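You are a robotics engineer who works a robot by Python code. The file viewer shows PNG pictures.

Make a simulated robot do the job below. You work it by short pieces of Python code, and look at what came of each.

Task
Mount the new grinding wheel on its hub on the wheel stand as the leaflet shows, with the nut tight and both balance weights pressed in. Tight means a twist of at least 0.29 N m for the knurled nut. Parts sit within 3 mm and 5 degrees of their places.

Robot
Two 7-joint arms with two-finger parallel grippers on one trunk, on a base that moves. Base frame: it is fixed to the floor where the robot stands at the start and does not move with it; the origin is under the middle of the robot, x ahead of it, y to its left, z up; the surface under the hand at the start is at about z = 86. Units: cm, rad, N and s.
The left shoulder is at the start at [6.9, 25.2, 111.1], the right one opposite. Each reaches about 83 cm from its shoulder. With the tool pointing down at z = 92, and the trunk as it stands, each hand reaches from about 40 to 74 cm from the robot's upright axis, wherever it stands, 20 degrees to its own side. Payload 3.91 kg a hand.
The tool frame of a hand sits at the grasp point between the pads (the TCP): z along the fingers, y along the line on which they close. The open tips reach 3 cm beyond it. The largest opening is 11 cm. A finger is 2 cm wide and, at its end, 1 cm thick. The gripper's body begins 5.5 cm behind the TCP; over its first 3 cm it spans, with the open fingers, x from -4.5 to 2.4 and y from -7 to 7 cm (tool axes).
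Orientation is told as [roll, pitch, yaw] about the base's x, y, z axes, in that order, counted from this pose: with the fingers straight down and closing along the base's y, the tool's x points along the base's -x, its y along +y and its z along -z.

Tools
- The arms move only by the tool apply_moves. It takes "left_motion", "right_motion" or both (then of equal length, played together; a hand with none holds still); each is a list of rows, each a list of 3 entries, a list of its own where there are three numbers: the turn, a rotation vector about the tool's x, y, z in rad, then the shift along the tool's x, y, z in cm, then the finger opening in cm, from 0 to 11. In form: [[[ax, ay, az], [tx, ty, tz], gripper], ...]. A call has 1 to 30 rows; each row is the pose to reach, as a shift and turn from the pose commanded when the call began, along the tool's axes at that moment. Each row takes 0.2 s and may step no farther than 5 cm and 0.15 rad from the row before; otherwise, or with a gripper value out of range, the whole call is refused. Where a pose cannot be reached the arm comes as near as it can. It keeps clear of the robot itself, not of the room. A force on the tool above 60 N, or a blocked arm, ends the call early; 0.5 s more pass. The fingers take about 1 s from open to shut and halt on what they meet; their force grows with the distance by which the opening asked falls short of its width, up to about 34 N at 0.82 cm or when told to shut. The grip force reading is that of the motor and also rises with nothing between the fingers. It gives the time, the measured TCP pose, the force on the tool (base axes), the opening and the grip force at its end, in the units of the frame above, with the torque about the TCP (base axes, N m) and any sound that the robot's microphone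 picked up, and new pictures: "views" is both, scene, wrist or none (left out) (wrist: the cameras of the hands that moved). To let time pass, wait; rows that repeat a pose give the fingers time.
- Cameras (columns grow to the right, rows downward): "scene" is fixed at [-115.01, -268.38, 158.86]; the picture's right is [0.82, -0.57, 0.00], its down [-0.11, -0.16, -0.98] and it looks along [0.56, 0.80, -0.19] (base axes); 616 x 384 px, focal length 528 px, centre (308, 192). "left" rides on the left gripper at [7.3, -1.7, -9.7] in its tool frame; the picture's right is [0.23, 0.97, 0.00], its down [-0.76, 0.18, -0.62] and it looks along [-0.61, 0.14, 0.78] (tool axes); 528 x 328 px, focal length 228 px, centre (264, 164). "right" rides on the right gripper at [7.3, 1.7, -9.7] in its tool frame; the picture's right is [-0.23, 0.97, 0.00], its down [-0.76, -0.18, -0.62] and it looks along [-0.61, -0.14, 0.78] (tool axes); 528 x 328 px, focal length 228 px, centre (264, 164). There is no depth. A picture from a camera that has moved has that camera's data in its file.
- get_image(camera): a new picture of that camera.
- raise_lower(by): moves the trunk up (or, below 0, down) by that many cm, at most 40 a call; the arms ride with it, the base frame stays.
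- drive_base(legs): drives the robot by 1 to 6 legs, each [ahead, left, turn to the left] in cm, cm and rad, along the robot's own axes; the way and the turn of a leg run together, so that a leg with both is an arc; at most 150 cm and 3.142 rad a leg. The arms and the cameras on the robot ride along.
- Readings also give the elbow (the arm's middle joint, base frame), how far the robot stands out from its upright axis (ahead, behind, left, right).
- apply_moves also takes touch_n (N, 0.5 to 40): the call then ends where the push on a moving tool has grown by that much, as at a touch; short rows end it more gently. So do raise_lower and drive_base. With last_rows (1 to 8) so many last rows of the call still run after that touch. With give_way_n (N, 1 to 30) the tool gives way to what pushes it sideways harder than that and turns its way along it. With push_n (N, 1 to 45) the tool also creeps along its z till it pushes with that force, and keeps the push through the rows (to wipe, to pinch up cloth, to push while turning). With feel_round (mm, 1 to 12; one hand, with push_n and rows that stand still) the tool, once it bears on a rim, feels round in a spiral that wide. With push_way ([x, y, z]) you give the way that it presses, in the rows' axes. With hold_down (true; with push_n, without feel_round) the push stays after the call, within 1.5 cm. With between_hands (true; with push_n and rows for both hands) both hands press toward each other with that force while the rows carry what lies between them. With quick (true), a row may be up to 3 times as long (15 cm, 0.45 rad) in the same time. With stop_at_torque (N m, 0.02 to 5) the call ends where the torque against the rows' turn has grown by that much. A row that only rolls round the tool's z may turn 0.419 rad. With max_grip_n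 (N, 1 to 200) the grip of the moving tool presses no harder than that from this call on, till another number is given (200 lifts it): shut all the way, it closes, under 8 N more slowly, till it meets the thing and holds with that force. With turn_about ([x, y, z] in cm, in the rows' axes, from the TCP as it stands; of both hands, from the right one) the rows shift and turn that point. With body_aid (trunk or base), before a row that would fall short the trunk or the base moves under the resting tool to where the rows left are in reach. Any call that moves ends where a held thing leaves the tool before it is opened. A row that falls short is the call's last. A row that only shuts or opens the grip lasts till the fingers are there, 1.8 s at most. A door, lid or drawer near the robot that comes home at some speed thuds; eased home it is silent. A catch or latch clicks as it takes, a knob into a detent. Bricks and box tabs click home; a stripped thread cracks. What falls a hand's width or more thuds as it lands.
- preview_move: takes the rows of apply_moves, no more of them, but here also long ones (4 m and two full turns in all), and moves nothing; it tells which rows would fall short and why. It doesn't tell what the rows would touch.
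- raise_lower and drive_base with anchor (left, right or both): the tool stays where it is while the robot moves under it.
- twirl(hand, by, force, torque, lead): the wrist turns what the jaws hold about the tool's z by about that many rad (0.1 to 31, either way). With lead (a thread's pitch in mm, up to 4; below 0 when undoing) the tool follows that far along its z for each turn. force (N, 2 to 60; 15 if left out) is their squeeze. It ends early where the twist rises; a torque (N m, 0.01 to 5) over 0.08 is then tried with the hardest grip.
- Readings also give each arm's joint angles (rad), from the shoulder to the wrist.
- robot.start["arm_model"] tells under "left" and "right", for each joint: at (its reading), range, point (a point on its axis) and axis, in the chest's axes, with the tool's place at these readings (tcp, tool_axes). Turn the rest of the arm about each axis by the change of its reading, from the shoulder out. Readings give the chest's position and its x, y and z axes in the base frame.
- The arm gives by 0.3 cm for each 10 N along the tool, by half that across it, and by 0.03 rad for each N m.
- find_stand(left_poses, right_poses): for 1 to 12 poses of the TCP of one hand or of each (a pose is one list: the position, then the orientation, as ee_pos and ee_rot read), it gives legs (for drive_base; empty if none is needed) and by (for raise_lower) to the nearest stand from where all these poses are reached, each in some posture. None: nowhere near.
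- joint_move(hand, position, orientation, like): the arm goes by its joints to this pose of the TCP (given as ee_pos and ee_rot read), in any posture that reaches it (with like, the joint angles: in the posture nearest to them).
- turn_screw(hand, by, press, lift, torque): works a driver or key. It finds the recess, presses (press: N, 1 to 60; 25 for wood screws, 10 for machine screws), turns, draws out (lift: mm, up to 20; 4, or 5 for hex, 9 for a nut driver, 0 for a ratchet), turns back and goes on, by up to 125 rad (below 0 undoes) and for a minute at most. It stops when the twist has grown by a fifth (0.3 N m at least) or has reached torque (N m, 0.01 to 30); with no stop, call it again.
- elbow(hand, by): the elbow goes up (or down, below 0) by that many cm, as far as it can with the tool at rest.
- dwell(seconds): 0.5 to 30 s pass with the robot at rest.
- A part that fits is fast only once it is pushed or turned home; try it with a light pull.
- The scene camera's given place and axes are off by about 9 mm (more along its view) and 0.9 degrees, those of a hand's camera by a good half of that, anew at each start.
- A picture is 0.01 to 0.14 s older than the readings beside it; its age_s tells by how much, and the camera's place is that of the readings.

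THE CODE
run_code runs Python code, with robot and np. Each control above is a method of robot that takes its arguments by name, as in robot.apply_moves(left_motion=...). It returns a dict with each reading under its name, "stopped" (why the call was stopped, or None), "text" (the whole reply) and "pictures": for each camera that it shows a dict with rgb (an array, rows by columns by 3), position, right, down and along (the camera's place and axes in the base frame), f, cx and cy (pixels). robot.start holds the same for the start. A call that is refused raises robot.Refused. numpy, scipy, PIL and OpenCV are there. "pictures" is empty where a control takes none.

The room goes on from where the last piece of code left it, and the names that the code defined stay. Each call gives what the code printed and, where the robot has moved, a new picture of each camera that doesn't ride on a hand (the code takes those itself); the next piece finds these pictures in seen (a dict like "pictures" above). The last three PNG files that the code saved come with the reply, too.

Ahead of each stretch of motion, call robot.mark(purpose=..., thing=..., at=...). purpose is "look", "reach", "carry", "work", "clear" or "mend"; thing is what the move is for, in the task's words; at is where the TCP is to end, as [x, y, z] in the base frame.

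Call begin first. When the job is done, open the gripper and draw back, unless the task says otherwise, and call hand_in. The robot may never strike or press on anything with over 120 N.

Request:
begin()

```text
The code runs in /workdir/runs/start0.
t: 0.0
left_ee_pos: [36.37, -3.14, 115.43]
left_ee_rot: [-0.002, 0.0, 0.002]
left_wrist_force: [0.3, -0.8, 0.4]
left_wrist_torque: [0.02, 0.02, -0.01]
left_grip_width: 11.0
left_grip_force: 0.0
left_joint angles: [2.421, 0.096, -1.208, 1.686, -1.164, 1.899, -1.419]
left_elbow: [38.11, 25.65, 123.14]
right_ee_pos: [31.7, -38.42, 118.54]
right_ee_rot: [0.0, 0.001, -0.001]
right_wrist_force: [-0.3, 0.0, 0.3]
right_wrist_torque: [0.02, -0.03, 0.05]
right_grip_width: 10.99
right_grip_force: 0.1
right_joint angles: [0.646, 2.037, 0.469, 2.04, -0.852, 1.84, -2.489]
right_elbow: [7.11, -54.4, 127.51]
trunk travel left (down, up): [-37.5, 13.9]
robot x, y, heading: [0.1, 0.33, 0.001]
stands out: [45.0, 30.0, 32.1, 62.3]
chest position: [5.21, 0.02, 112.01]
chest axes: [[0.8749, 0.0, -0.4843], [0.0, 1.0, 0.0], [0.4843, 0.0, 0.8749]]
at 0 s; pictures: scene
```

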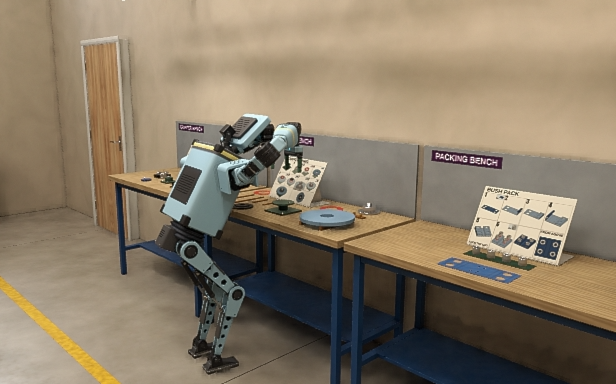

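```python
from PIL import Image
import json
print(robot.start.keys())
for c in ['scene','left','right']:
    r = robot.get_image(camera=c)
    p = r['pictures'][c]
    print(c, {k:(v if k!='rgb' else v.shape) for k,v in p.items()})
    im = Image.fromarray(p['rgb'])
    if c=='scene':
        im = im.crop((200,110,420,270)).resize((1320,960), Image.LANCZOS)
    else:
        im = im.resize((im.width*3, im.height*3), Image.LANCZOS)
    im.save(f'{c}.png')
print(robot.start['arm_model'])
```

```text
dict_keys(['stopped', 'text', 't', 'left_ee_pos', 'left_ee_rot', 'left_wrist_force', 'left_wrist_torque', 'left_grip_width', 'left_grip_force', 'left_joint angles', 'left_elbow', 'right_ee_pos', 'right_ee_rot', 'right_wrist_force', 'right_wrist_torque', 'right_grip_width', 'right_grip_force', 'right_joint angles', 'right_elbow', 'trunk travel left (down, up)', 'robot x, y, heading', 'stands out', 'chest position', 'chest axes', 'pictures', 'arm_model'])
scene {'position': array([-115.01, -268.38,  158.86]), 'right': array([ 0.8205, -0.5716,  0.    ]), 'down': array([-0.1113, -0.1598, -0.9809]), 'along': array([ 0.5607,  0.8048, -0.1947]), 'f': 527.5, 'cx': 308.0, 'cy': 192.0, 'age_s': 0.132, 'rgb': (384, 616, 3)}
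left {'position': array([ 29.18,  -4.87, 125.06]), 'right': array([-0.2275,  0.9738, -0.0017]), 'down': array([0.7605, 0.1787, 0.6243]), 'along': array([ 0.6082,  0.1408, -0.7812]), 'f': 228.3, 'cx': 264.0, 'cy': 164.0, 'age_s': 0.108, 'rgb': (328, 528, 3)}
right {'position': array([ 24.51, -36.73, 128.25]), 'right': array([2.261e-01, 9.741e-01, 6.000e-04]), 'down': array([ 0.761 , -0.177 ,  0.6242]), 'along': array([ 0.6081, -0.1406, -0.7813]), 'f': 228.3, 'cx': 264.0, 'cy': 164.0, 'age_s': 0.117, 'rgb': (328, 528, 3)}
{'left': {'at': [2.42025, 0.09599, -1.20777, 1.68546, -1.16344, 1.89909, -1.41878], 'range': [[-1.15192, 2.96706], [-0.40143, 2.56563], [-2.56563, 2.56563], [0.03491, 2.51327], [-2.86234, 2.86234], [-2.00713, 2.00713], [-3.00197, 3.00197]], 'point': [[2.0, 18.2, 0.0], [2.0, 25.2, 0.0], [8.56, 26.16, 7.46], [23.26, 25.6, 25.78], [22.38, 16.37, 30.22], [16.5, -3.17, 34.69], [19.17, -3.18, 29.88]], 'axis': [[0.0, -1.0, 0.0], [-0.7509, 0.0, 0.6604], [-0.6574, -0.0958, -0.7474], [0.7244, -0.3534, -0.5919], [0.2813, 0.9354, -0.2142], [0.8649, -0.1504, 0.4789], [-0.4842, 0.0013, 0.8749]], 'slides': [False, False, False, False, False, False, False], 'tcp': [25.7, -3.2, 18.07], 'tool_axes': [[-0.8749, -0.001, -0.4842], [-0.0003, 1.0, -0.0017], [0.4842, -0.0013, -0.8749]]}, 'right': {'at': [0.64525, 2.03697, 0.47019, 2.04099, -0.85224, 1.84045, -2.48849], 'range': [[-1.15192, 2.96706], [-0.40143, 2.56563], [-2.56563, 2.56563], [0.03491, 2.51327], [-2.86234, 2.86234], [-2.00713, 2.00713], [-3.00197, 3.00197]], 'point': [[2.0, -18.2, 0.0], [2.0, -25.2, 0.0], [-0.7, -34.12, 3.59], [-5.59, -54.32, 14.53], [-0.36, -50.67, 22.59], [10.93, -38.42, 35.2], [13.59, -38.42, 30.39]], 'axis': [[0.0, -1.0, 0.0], [-0.799, 0.0, -0.6014], [-0.2703, -0.8933, 0.3591], [-0.8408, 0.4007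, 0.3638], [0.5405, 0.5862, 0.6035], [-0.5321, 0.7938, -0.2945], [0.4842, -0.0001, -0.8749]], 'slides': [False, False, False, False, False, False, False], 'tcp': [20.13, -38.42, 18.58], 'tool_axes': [[-0.8749, -0.0007, -0.4842], [-0.0006, 1.0, -0.0004], [0.4842, -0.0001, -0.8749]]}}
at 0 s; pictures: scene.png, left.png, right.png
```

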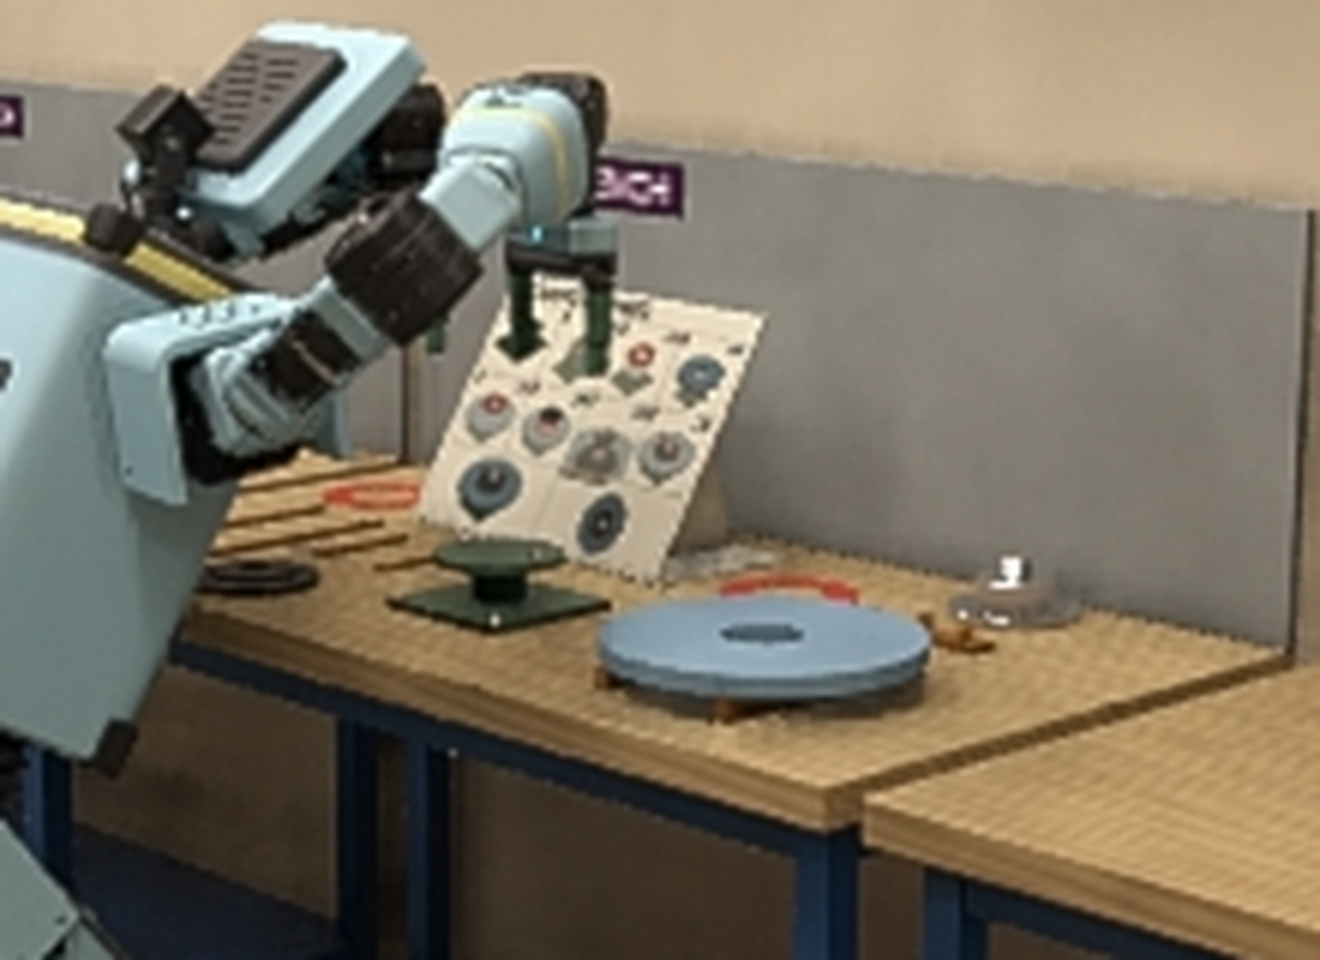

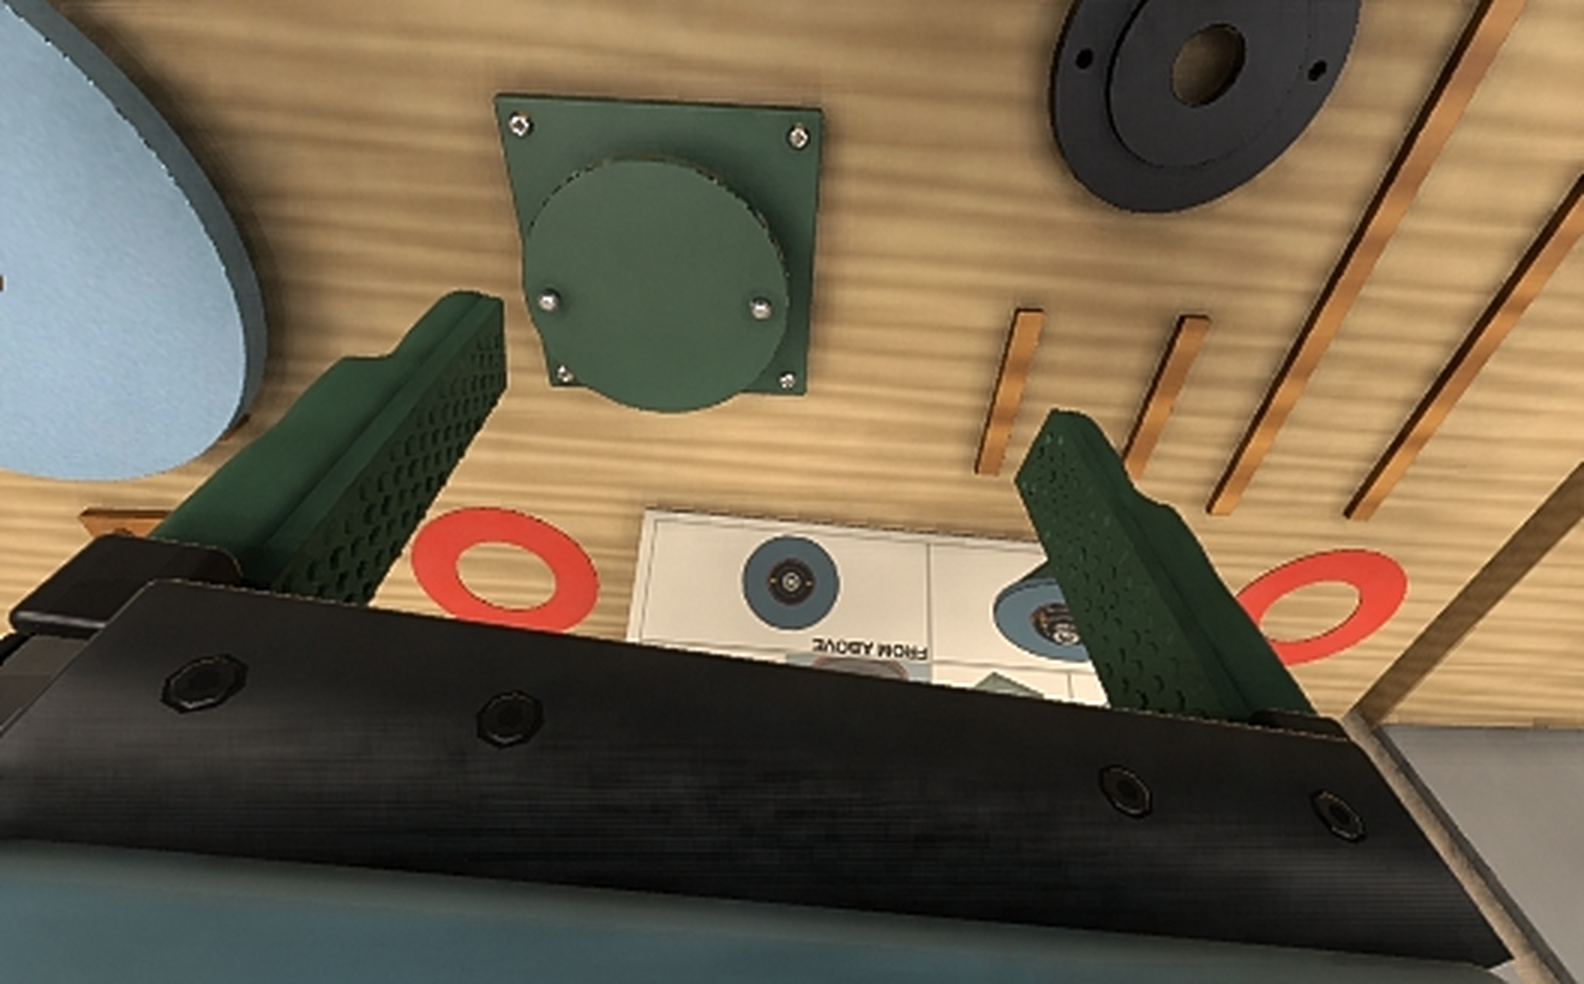

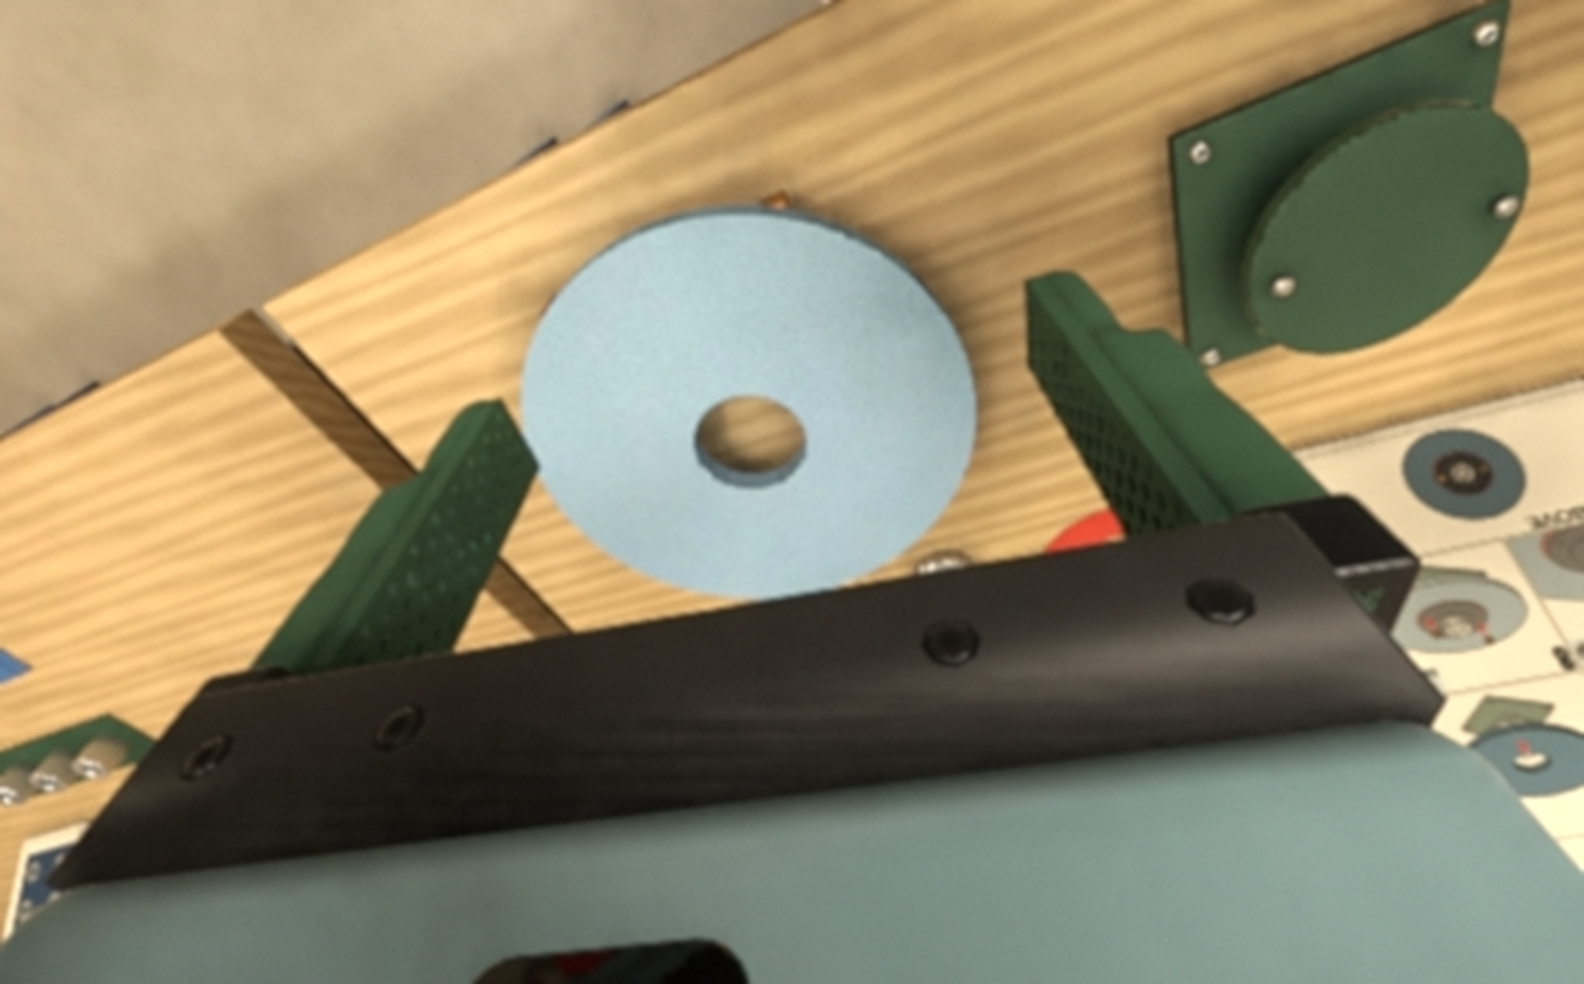

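```python
import cv2
from scipy.spatial.transform import Rotation as Rot
np.set_printoptions(precision=3, suppress=True, linewidth=150)
def ray(p,u,v):
    d = p['along'] + p['right']*(u-p['cx'])/p['f'] + p['down']*(v-p['cy'])/p['f']
    return d/np.linalg.norm(d)
def bp(p,u,v,z):
    d=ray(p,u,v); t=(z-p['position'][2])/d[2]
    return p['position']+t*d
def proj(p,X):
    X=np.asarray(X,float); d=X-p['position']
    w=d@p['along']
    return np.stack([p['cx']+p['f']*(d@p['right'])/w, p['cy']+p['f']*(d@p['down'])/w],-1)
def tri(obs):
    A=np.zeros((3,3)); b=np.zeros(3)
    for p,u,v in obs:
        d=ray(p,u,v); M=np.eye(3)-np.outer(d,d); A+=M; b+=M@p['position']
    X=np.linalg.solve(A,b)
    return X,[np.round(proj(p,X)-[u,v],2) for p,u,v in obs]
def ortho(p,z,x0,x1,y0,y1,s=12,grid=5):
    # up = +x, left = +y
    H=int((x1-x0)*s); W=int((y1-y0)*s)
    xs=x1-(np.arange(H)+.5)/s; ys=y1-(np.arange(W)+.5)/s
    X,Y=np.meshgrid(xs,ys,indexing='ij')
    P=np.stack([X,Y,np.full_like(X,z)],-1)
    uv=proj(p,P); w=(P-p['position'])@p['along']
    uv[w<=0]=-100
    im=cv2.remap(p['rgb'],(uv[...,0]-.5).astype(np.float32),(uv[...,1]-.5).astype(np.float32),cv2.INTER_CUBIC)
    im=np.ascontiguousarray(im)
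    if grid:
        ov=im.copy()
        for x in np.arange(np.ceil(x0/grid)*grid,x1+1e-6,grid):
            r=int(round((x1-x)*s)); cv2.line(ov,(0,r),(W,r),(255,255,255),1); cv2.putText(im,f'{x:g}',(2,r-2),0,0.45,(255,255,0),1); cv2.putText(ov,f'{x:g}',(2,r-2),0,0.45,(255,255,0),1)
        for y in np.arange(np.ceil(y0/grid)*grid,y1+1e-6,grid):
            c=int(round((y1-y)*s)); cv2.line(ov,(c,0),(c,H),(255,255,255),1); cv2.putText(im,f'{y:g}',(c+2,12),0,0.45,(255,255,0),1); cv2.putText(ov,f'{y:g}',(c+2,12),0,0.45,(255,255,0),1)
        im=cv2.addWeighted(im,.7,ov,.3,0)
    return im
def save(im,name): Image.fromarray(im).save(name)
def shot(c):
    return robot.get_image(camera=c)['pictures'][c]
def big(p,name,k=3,box=None,rot=False):
    im=Image.fromarray(p['rgb'])
    if box: im=im.crop(box)
    im=im.resize((int(im.width*k),int(im.height*k)),Image.LANCZOS)
    if rot: im=im.rotate(180)
    im.save(name)
L0=shot('left'); R0=shot('right'); S0=shot('scene')
save(ortho(L0,86,20,85,-50,60,14),'oL.png')
save(ortho(R0,86,20,85,-70,20,14),'oR.png')
save(ortho(S0,86,15,95,-70,70,10),'oS.png')
```

```text
at 0 s; pictures: oL.png, oR.png, oS.png
```

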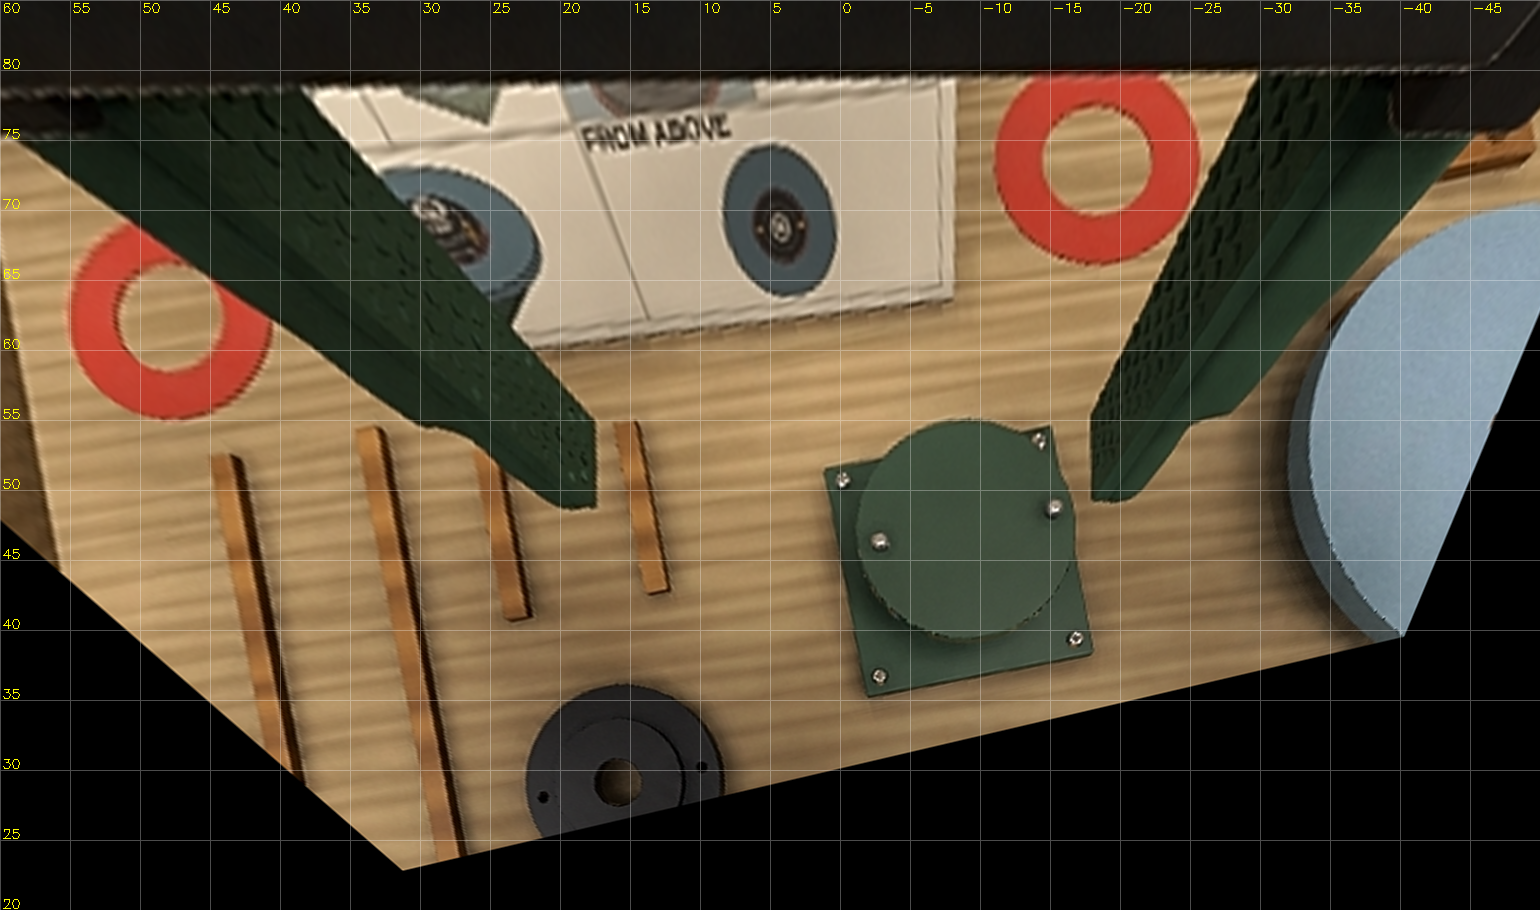

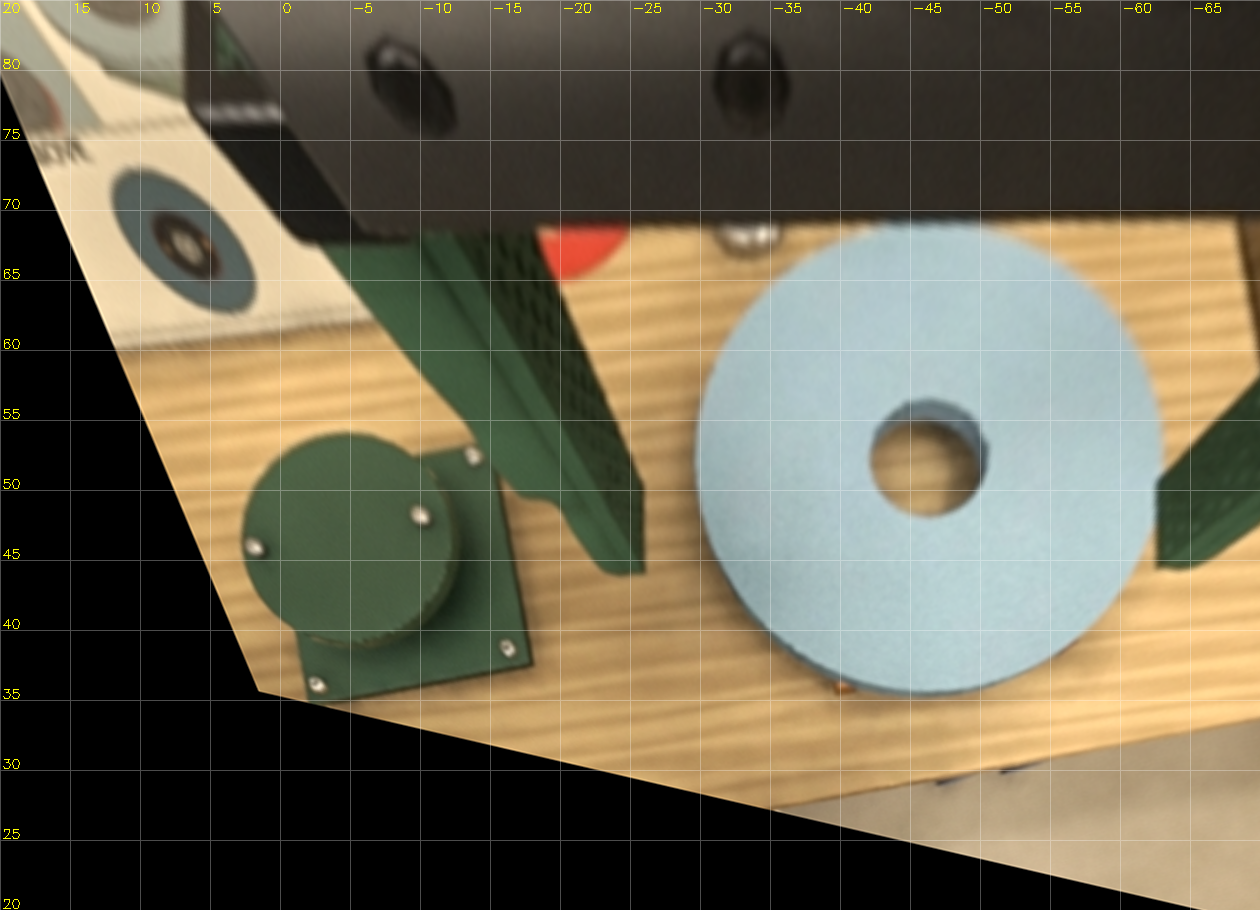

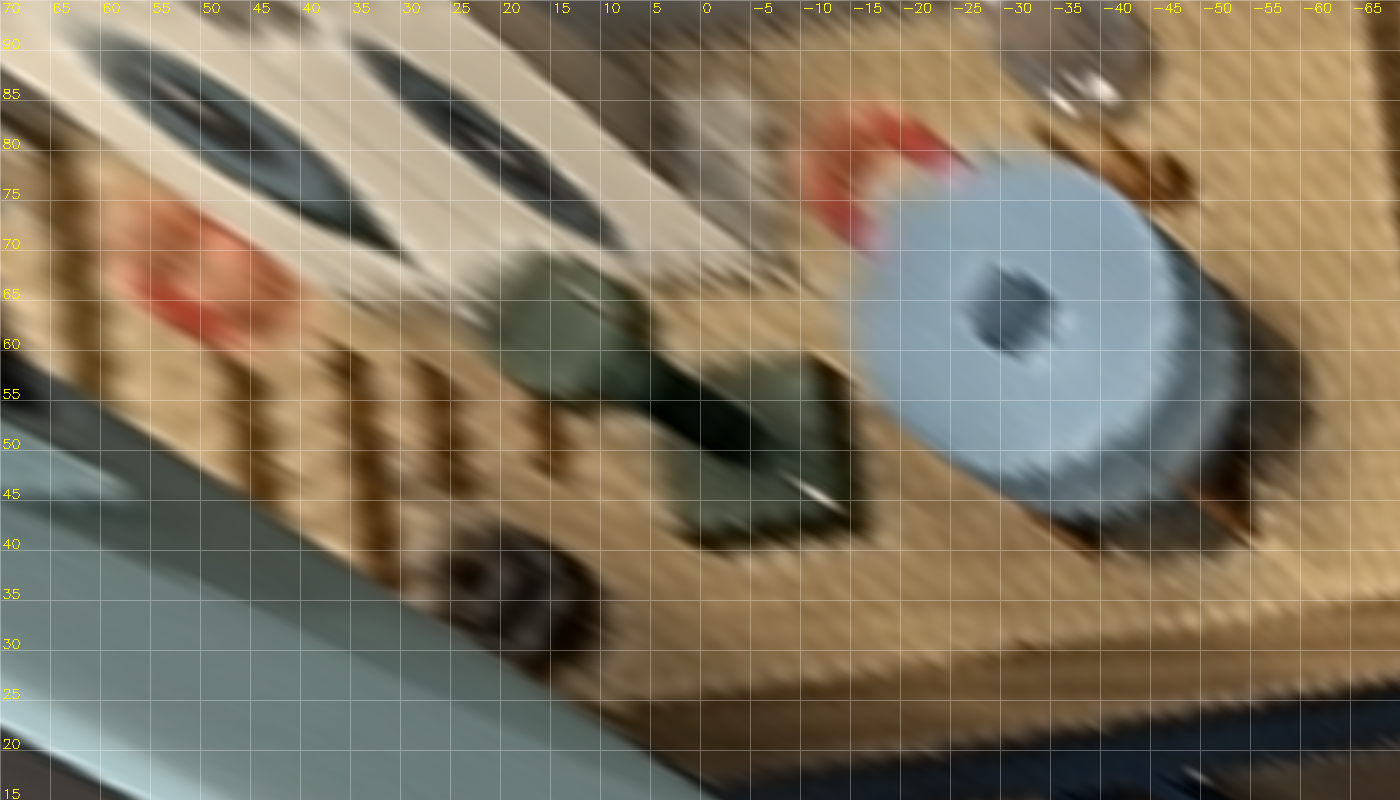

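```python
def s6(u,v): return (200+u/6,110+v/6)
print('BR', tri([(L0,645/3,508/3),(S0,*s6(662,583))]))
print('BR L', bp(L0,645/3,508/3,86))
print('BL', bp(S0,*s6(415,520),86), 'BR S', bp(S0,*s6(662,583),86))
print('from above centre', tri([(L0,790/3,582/3),(R0,1462/3,473/3),(S0,*s6(603,523))]))
print('pins', tri([(L0,548/3,300/3),(R0,1281/3,286/3)]), tri([(L0,761/3,308/3),(R0,1506/3,205/3)]))
for a,b in [((519,124),(1200,152)),((799,137),(1486,34)),((565,374),(1212,356))]:
    print('screw',tri([(L0,a[0]/3,a[1]/3),(R0,b[0]/3,b[1]/3)]))
# leaflet plane: right edge lies in a vertical plane normal to the bottom edge
BR=np.array([63.3,-8,86.]); e=np.array([-np.sin(.175),np.cos(.175),0])
d=ray(S0,*s6(768,315)); t=((BR-S0['position'])@e)/(d@e); TR=S0['position']+t*d; print('TR',TR, np.linalg.norm(TR-BR))
n=np.cross(e,TR-BR); n/=np.linalg.norm(n); print(n)
for uv in [(415,520),(535,280)]:
    d=ray(S0,*s6(*uv)); t=((BR-S0['position'])@n)/(d@n); print(S0['position']+t*d)
big(S0,'s.png',10,(290,170,400,240))
```

```text
BR (array([66.128, -8.773, 85.421]), [array([-3.4 ,  6.13]), array([-1.96,  1.71])])
BR L [63.578 -8.134 86.   ]
BL [63.868 34.508 86.   ] BR S [68.406 -7.644 86.   ]
from above centre (array([65.864,  3.062, 89.607]), [array([-1.84,  2.07]), array([-2.64,  7.74]), array([-3.18,  1.83])])
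pins (array([ 45.331, -13.728,  91.755]), [array([ 0.53, -2.6 ]), array([0.02, 2.44])]) (array([43.446, -3.126, 91.463]), [array([ 0.66, -2.37]), array([-0.31,  2.5 ])])
screw (array([ 38.793, -16.614,  86.688]), [array([ 0.41, -2.57]), array([-0.2 ,  2.34])])
screw (array([36.35 , -2.793, 86.121]), [array([ 0.64, -2.  ]), array([-0.67,  2.2 ])])
screw (array([ 52.493, -13.988,  86.645]), [array([ 0.55, -2.61]), array([0.23, 2.46])])
TR [ 84.402  -4.269 112.23 ] 33.870401641741296
[ 0.763  0.135 -0.633]
[58.931 26.148 88.011]
[ 78.35   31.57  112.572]
at 0 s; pictures: s.png
```

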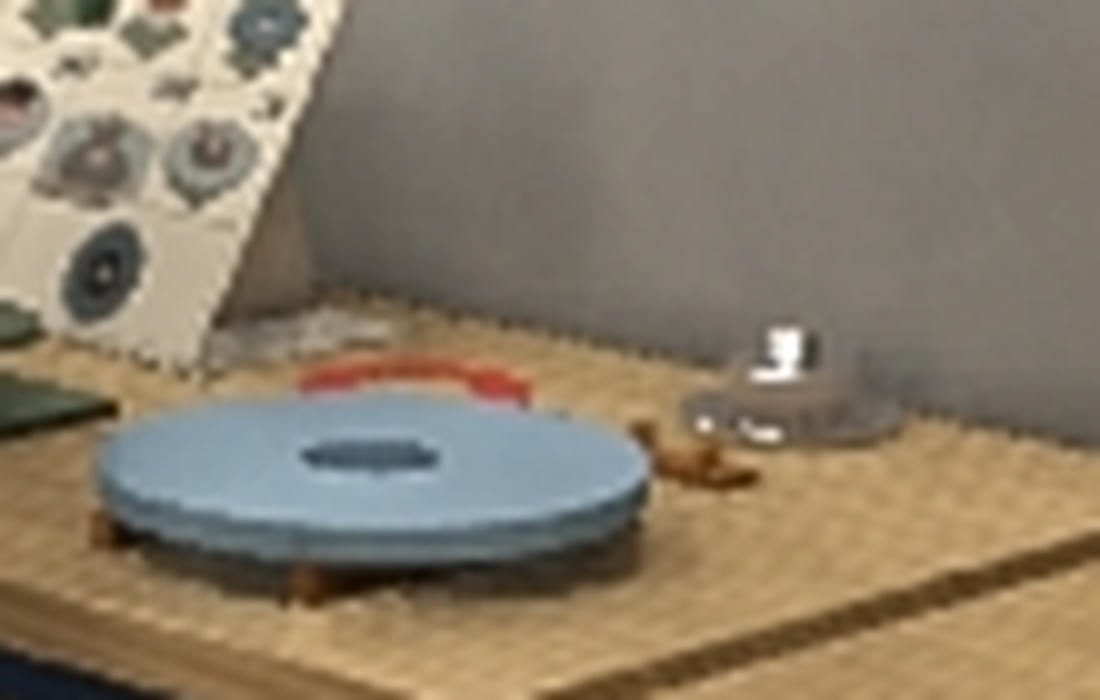

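```python
RD=np.diag([-1.,1,-1])
def Rm(rpy): return Rot.from_euler('xyz',rpy).as_matrix()@RD
def rpy_of(R): return Rot.from_matrix(R@RD.T).as_euler('xyz')
last=robot.start
CMD={h:[np.array(last[h+'_ee_pos'],float),Rm(last[h+'_ee_rot']),11.0] for h in ['left','right']}
def meas(h,r=None):
    r=r or last
    return np.array(r[h+'_ee_pos'],float),Rm(r[h+'_ee_rot'])
def sync(h):
    p,R=meas(h); CMD[h][0]=p; CMD[h][1]=R
def dense(h,wps,blend=0.35):
    # wps: list of (pos,R,grip); corner-rounded dense path
    P=[CMD[h][0]]+[np.array(w[0],float) for w in wps]
    Rs=[CMD[h][1]]+[w[1] for w in wps]
    G=[CMD[h][2]]+[w[2] for w in wps]
    out=[]
    for i in range(len(wps)):
        rv=Rot.from_matrix(Rs[i].T@Rs[i+1]).as_rotvec()
        for t in np.linspace(0,1,101)[(0 if i==0 else 1):]:
            out.append((P[i]+t*(P[i+1]-P[i]),Rs[i]@Rot.from_rotvec(rv*t).as_matrix(),G[i]+t*(G[i+1]-G[i])))
    return out
def plan(h,wps,v=3.5,w=0.12,n=None,ease=True):
    D=dense(h,wps)
    s=[0]
    for a,b in zip(D[:-1],D[1:]):
        s.append(s[-1]+max(np.linalg.norm(b[0]-a[0])/v, np.linalg.norm(Rot.from_matrix(a[1].T@b[1]).as_rotvec())/w,abs(b[2]-a[2])/4,1e-6))
    s=np.array(s); S=s[-1]
    if n is None: n=max(1,int(np.ceil(S+(1.5 if ease and S>1.5 else 0))))
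    if ease and n>=3:
        wt=np.ones(n); wt[0]=.5; wt[-1]=.35
        if n>=5: wt[-2]=.7
    else: wt=np.ones(n)
    c=np.cumsum(wt)/wt.sum()*S
    res=[]
    for x in c:
        i=min(max(np.searchsorted(s,x),1),len(s)-1); t=np.clip((x-s[i-1])/(s[i]-s[i-1]),0,1)
        a,b=D[i-1],D[i]
        res.append((a[0]+t*(b[0]-a[0]),a[1]@Rot.from_rotvec(t*Rot.from_matrix(a[1].T@b[1]).as_rotvec()).as_matrix(),a[2]+t*(b[2]-a[2])))
    return res
def rows_of(h,poses):
    p0,R0_,_=CMD[h]
    return [[Rot.from_matrix(R0_.T@R).as_rotvec().tolist(),(R0_.T@(np.array(p)-p0)).tolist(),float(np.clip(g,0,11))] for p,R,g in poses]
def brief(r,hs=('left','right')):
    print('t',r['t'],'stopped',r['stopped'])
    for h in hs:
        print(' ',h,r[h+'_ee_pos'],r[h+'_ee_rot'],'F',r[h+'_wrist_force'],'T',r[h+'_wrist_torque'],'w',r[h+'_grip_width'],r[h+'_grip_force'],'q',r[h+'_joint angles'])
    known=('t:','left_','right_','trunk travel','robot x','stands out','chest')
    for l in r['text'].split('\n'):
        if l and not l.startswith(known): print('  >',l)
def run(poses,**kw):
    global last
    args={h+'_motion':rows_of(h,ps) for h,ps in poses.items()}
    r=robot.apply_moves(**args,**kw); last=r
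    for h,ps in poses.items():
        CMD[h]=[np.array(ps[-1][0],float),ps[-1][1],ps[-1][2]]
        if r['stopped'] or 'push_n' in kw or 'give_way_n' in kw: sync(h)
    brief(r,poses.keys())
    return r
def go(h,wps,v=3.5,w=0.12,n=None,ease=True,**kw):
    return run({h:plan(h,wps,v,w,n,ease)},**kw)
def prev(h,wps):
    r=robot.preview_move(**{h+'_motion':rows_of(h,wps)}); print(r['text']); return r
VIEWS=[]
def snap(h,name=None):
    r=robot.get_image(camera=h); p=dict(r['pictures'][h]); p['hand']=h; p['name']=name
    VIEWS.append(p); return p
for p,h in ((L0,'left'),(R0,'right')):
    p['hand']=h; p['name']='start'; VIEWS.append(p)
T1=([52,9,119],Rm([0,-0.72,0.05]),11)
prev('left',[T1])
print(robot.get_image(camera='left').keys())
```

```text
every row is in reach
dict_keys(['stopped', 'text', 'taken', 'pictures'])
at 0 s; pictures: scene
```

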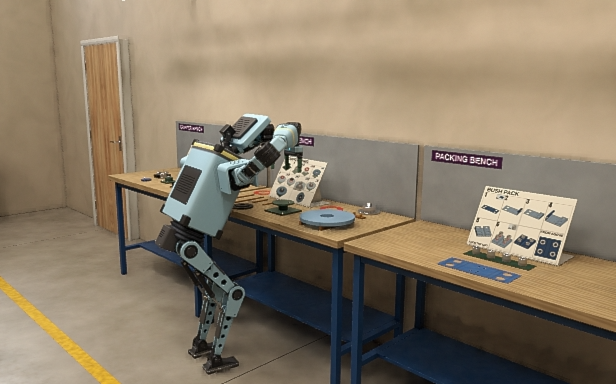

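```python
CAM={'left':(np.array([7.3,-1.7,-9.7]),),'right':(np.array([7.3,1.7,-9.7]),)}
for h,p in (('left',L0),('right',R0)):
    t,R=meas(h,robot.start)
    CAM[h]=(R.T@(p['position']-t),R.T@np.stack([p['right'],p['down'],p['along']],1))
    print(CAM[h])
def vcam(h,t,R):
    A=R@CAM[h][1]
    return dict(position=np.array(t)+R@CAM[h][0],right=A[:,0],down=A[:,1],along=A[:,2],f=228.3,cx=264.,cy=164.)
up=(TR-BR); 
def drawleaf(t,R):
    c=vcam('left',t,R); im=L0['rgb'].copy()
    for a in np.linspace(0,1,5):
        q=proj(c,[BR+e*36*a,BR+e*36*a+up]); cv2.line(im,tuple(int(x) for x in q[0]),tuple(int(x) for x in q[1]),(255,0,255),1)
    for b in [0,.33,.62,.9,1]:
        q=proj(c,[BR+up*b,BR+e*36+up*b]); cv2.line(im,tuple(int(x) for x in q[0]),tuple(int(x) for x in q[1]),(255,0,255),1)
    return im
ims=[drawleaf([52,9,119],Rm([0,-0.72,0.05])),drawleaf([55,10,119],Rm([0,-0.85,0.0])),drawleaf([58,11,117],Rm([0,-0.95,0.0])),drawleaf([58,11,120],Rm([0,-0.95,-0.1]))]
save(np.vstack([np.hstack(ims[:2]),np.hstack(ims[2:])]),'a.png')
```

```text
(array([ 7.193, -1.735, -9.627]), array([[ 0.226, -0.761, -0.608],
       [ 0.974,  0.176,  0.141],
       [-0.   , -0.625,  0.781]]))
(array([ 7.201,  1.683, -9.703]), array([[-0.225, -0.761, -0.609],
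       [ 0.974, -0.176, -0.14 ],
       [-0.001, -0.625,  0.781]]))
at 0 s; pictures: a.png
```

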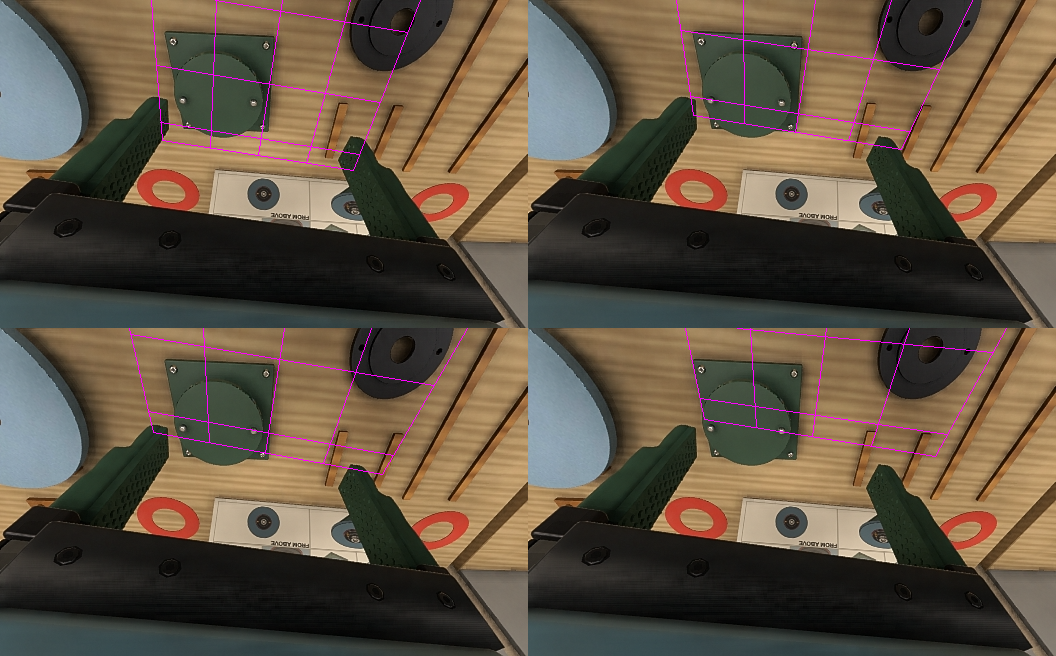

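```python
robot.mark(purpose='look',thing='leaflet',at=[54,10.5,117])
go('left',[([54,10.5,117],Rm([0,-0.68,0.05]),11)])
L1=snap('left','leaflet')
big(L1,'l.png',3,rot=True)
def leaf(p,name,s=40):
    u=up/np.linalg.norm(up)
    a=40-(np.arange(44*s)+.5)/s; b=38-(np.arange(34*s)+.5)/s
    B,A=np.meshgrid(b,a,indexing='ij')
    P=BR+A[...,None]*e+B[...,None]*u
    uv=proj(p,P)
    save(cv2.remap(p['rgb'],(uv[...,0]-.5).astype(np.float32),(uv[...,1]-.5).astype(np.float32),cv2.INTER_LANCZOS4),name)
leaf(L1,'leaf.png',36)
```

```text
t 2.2 stopped None
  left [54.02, 10.22, 116.89] [0.006, -0.679, 0.041] F [-0.3, -0.7, -0.4] T [0.01, 0.04, 0.01] w 11.0 0.0 q [2.569, 0.508, -1.527, 1.834, -1.747, 1.6, -1.785]
  > left joints allow a turn about the tool's z of: [1.222, -4.887]
at 2 s; pictures: scene, l.png, leaf.png
```

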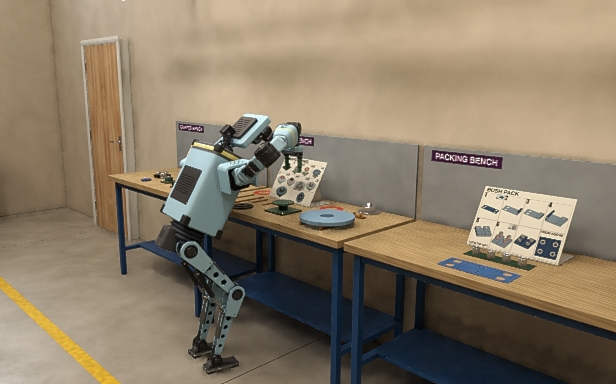

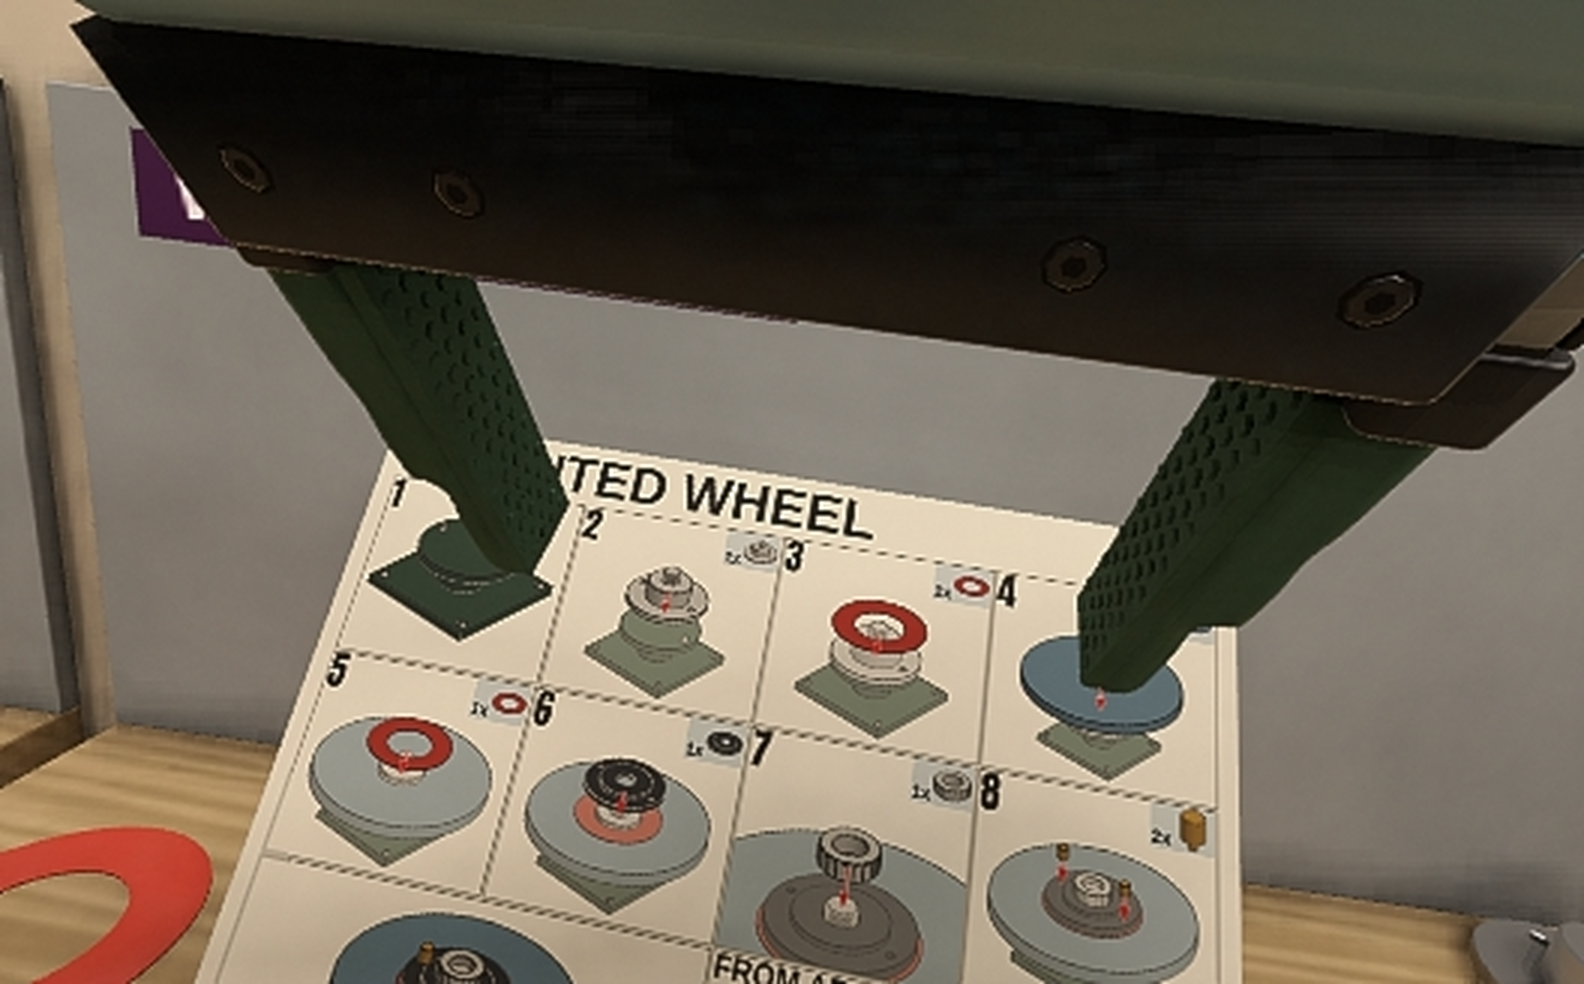

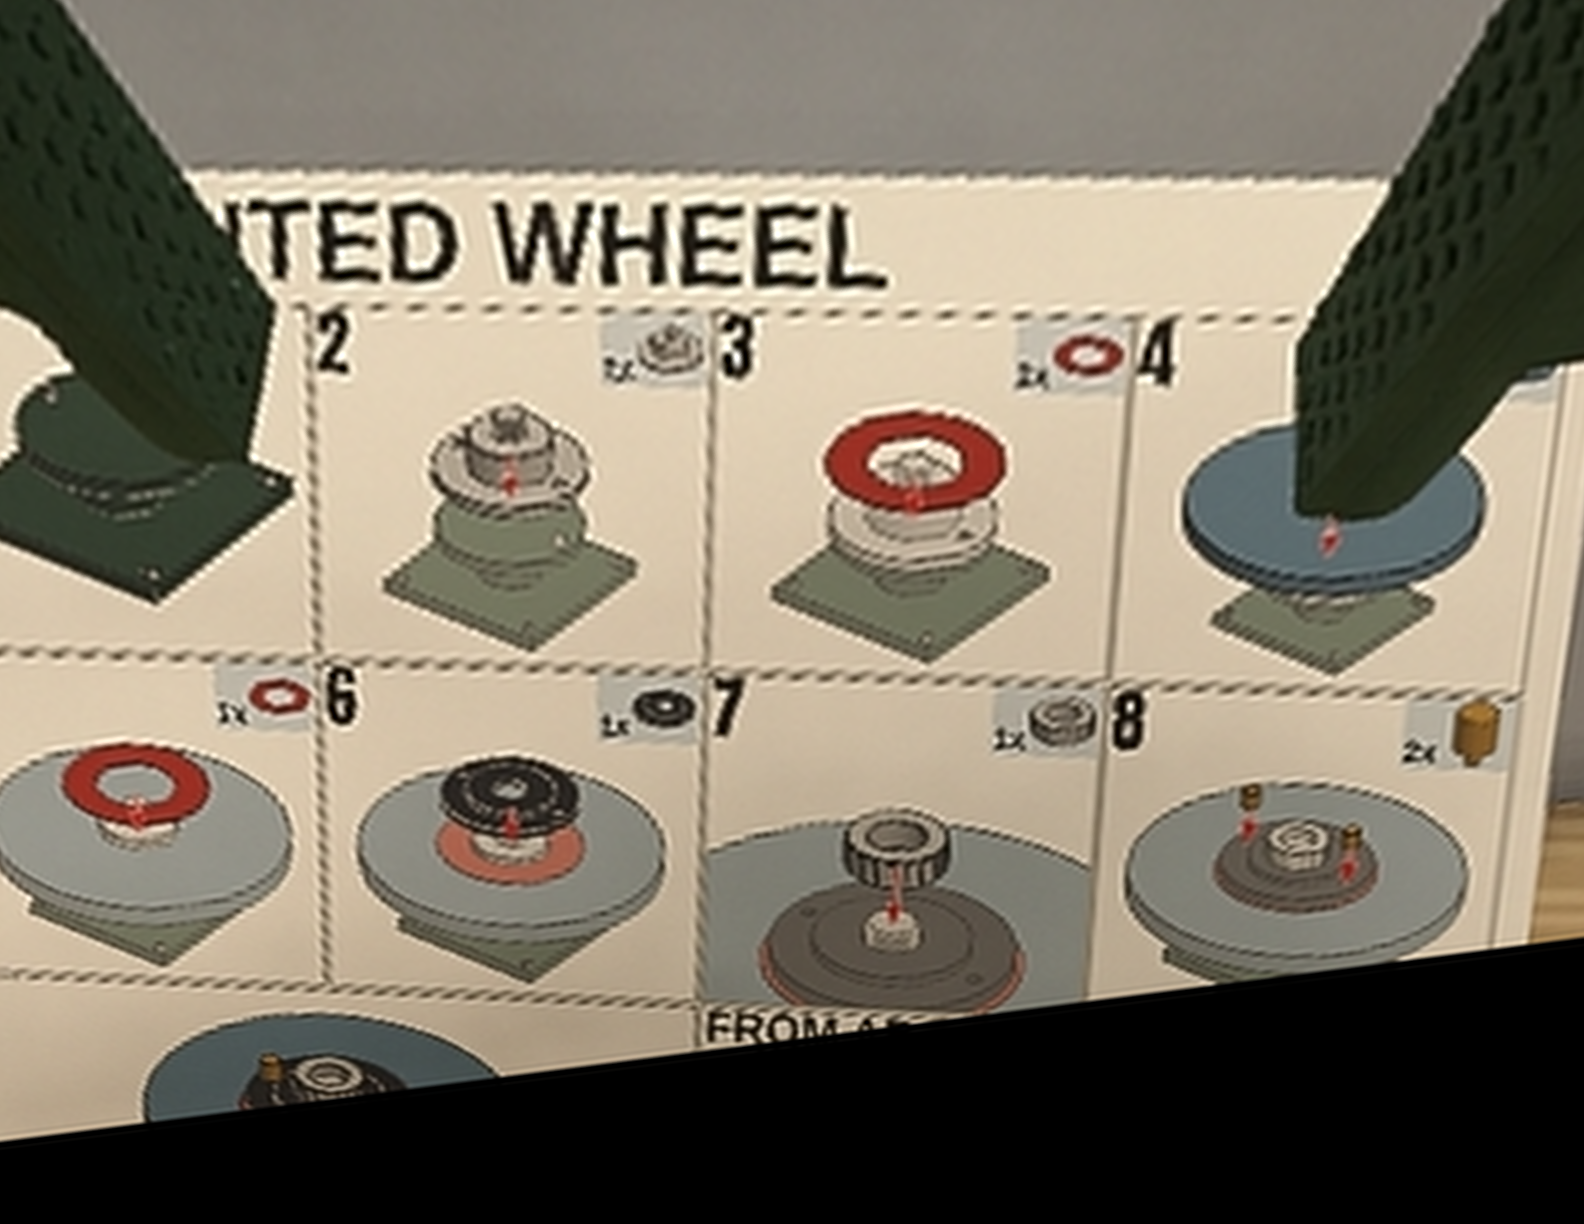

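```python
acc=np.mean([shot('left')['rgb'].astype(float) for _ in range(6)],0)
L1['rgb']=acc.round().astype(np.uint8)
big(L1,'a.png',9,(190,80,350,160),rot=True)
big(L1,'b.png',7,(110,0,360,105),rot=True)
L0c=dict(L0)
big(L0,'c.png',10,(230,165,380,235),rot=True)
```

```text
at 2 s; pictures: a.png, b.png, c.png
```

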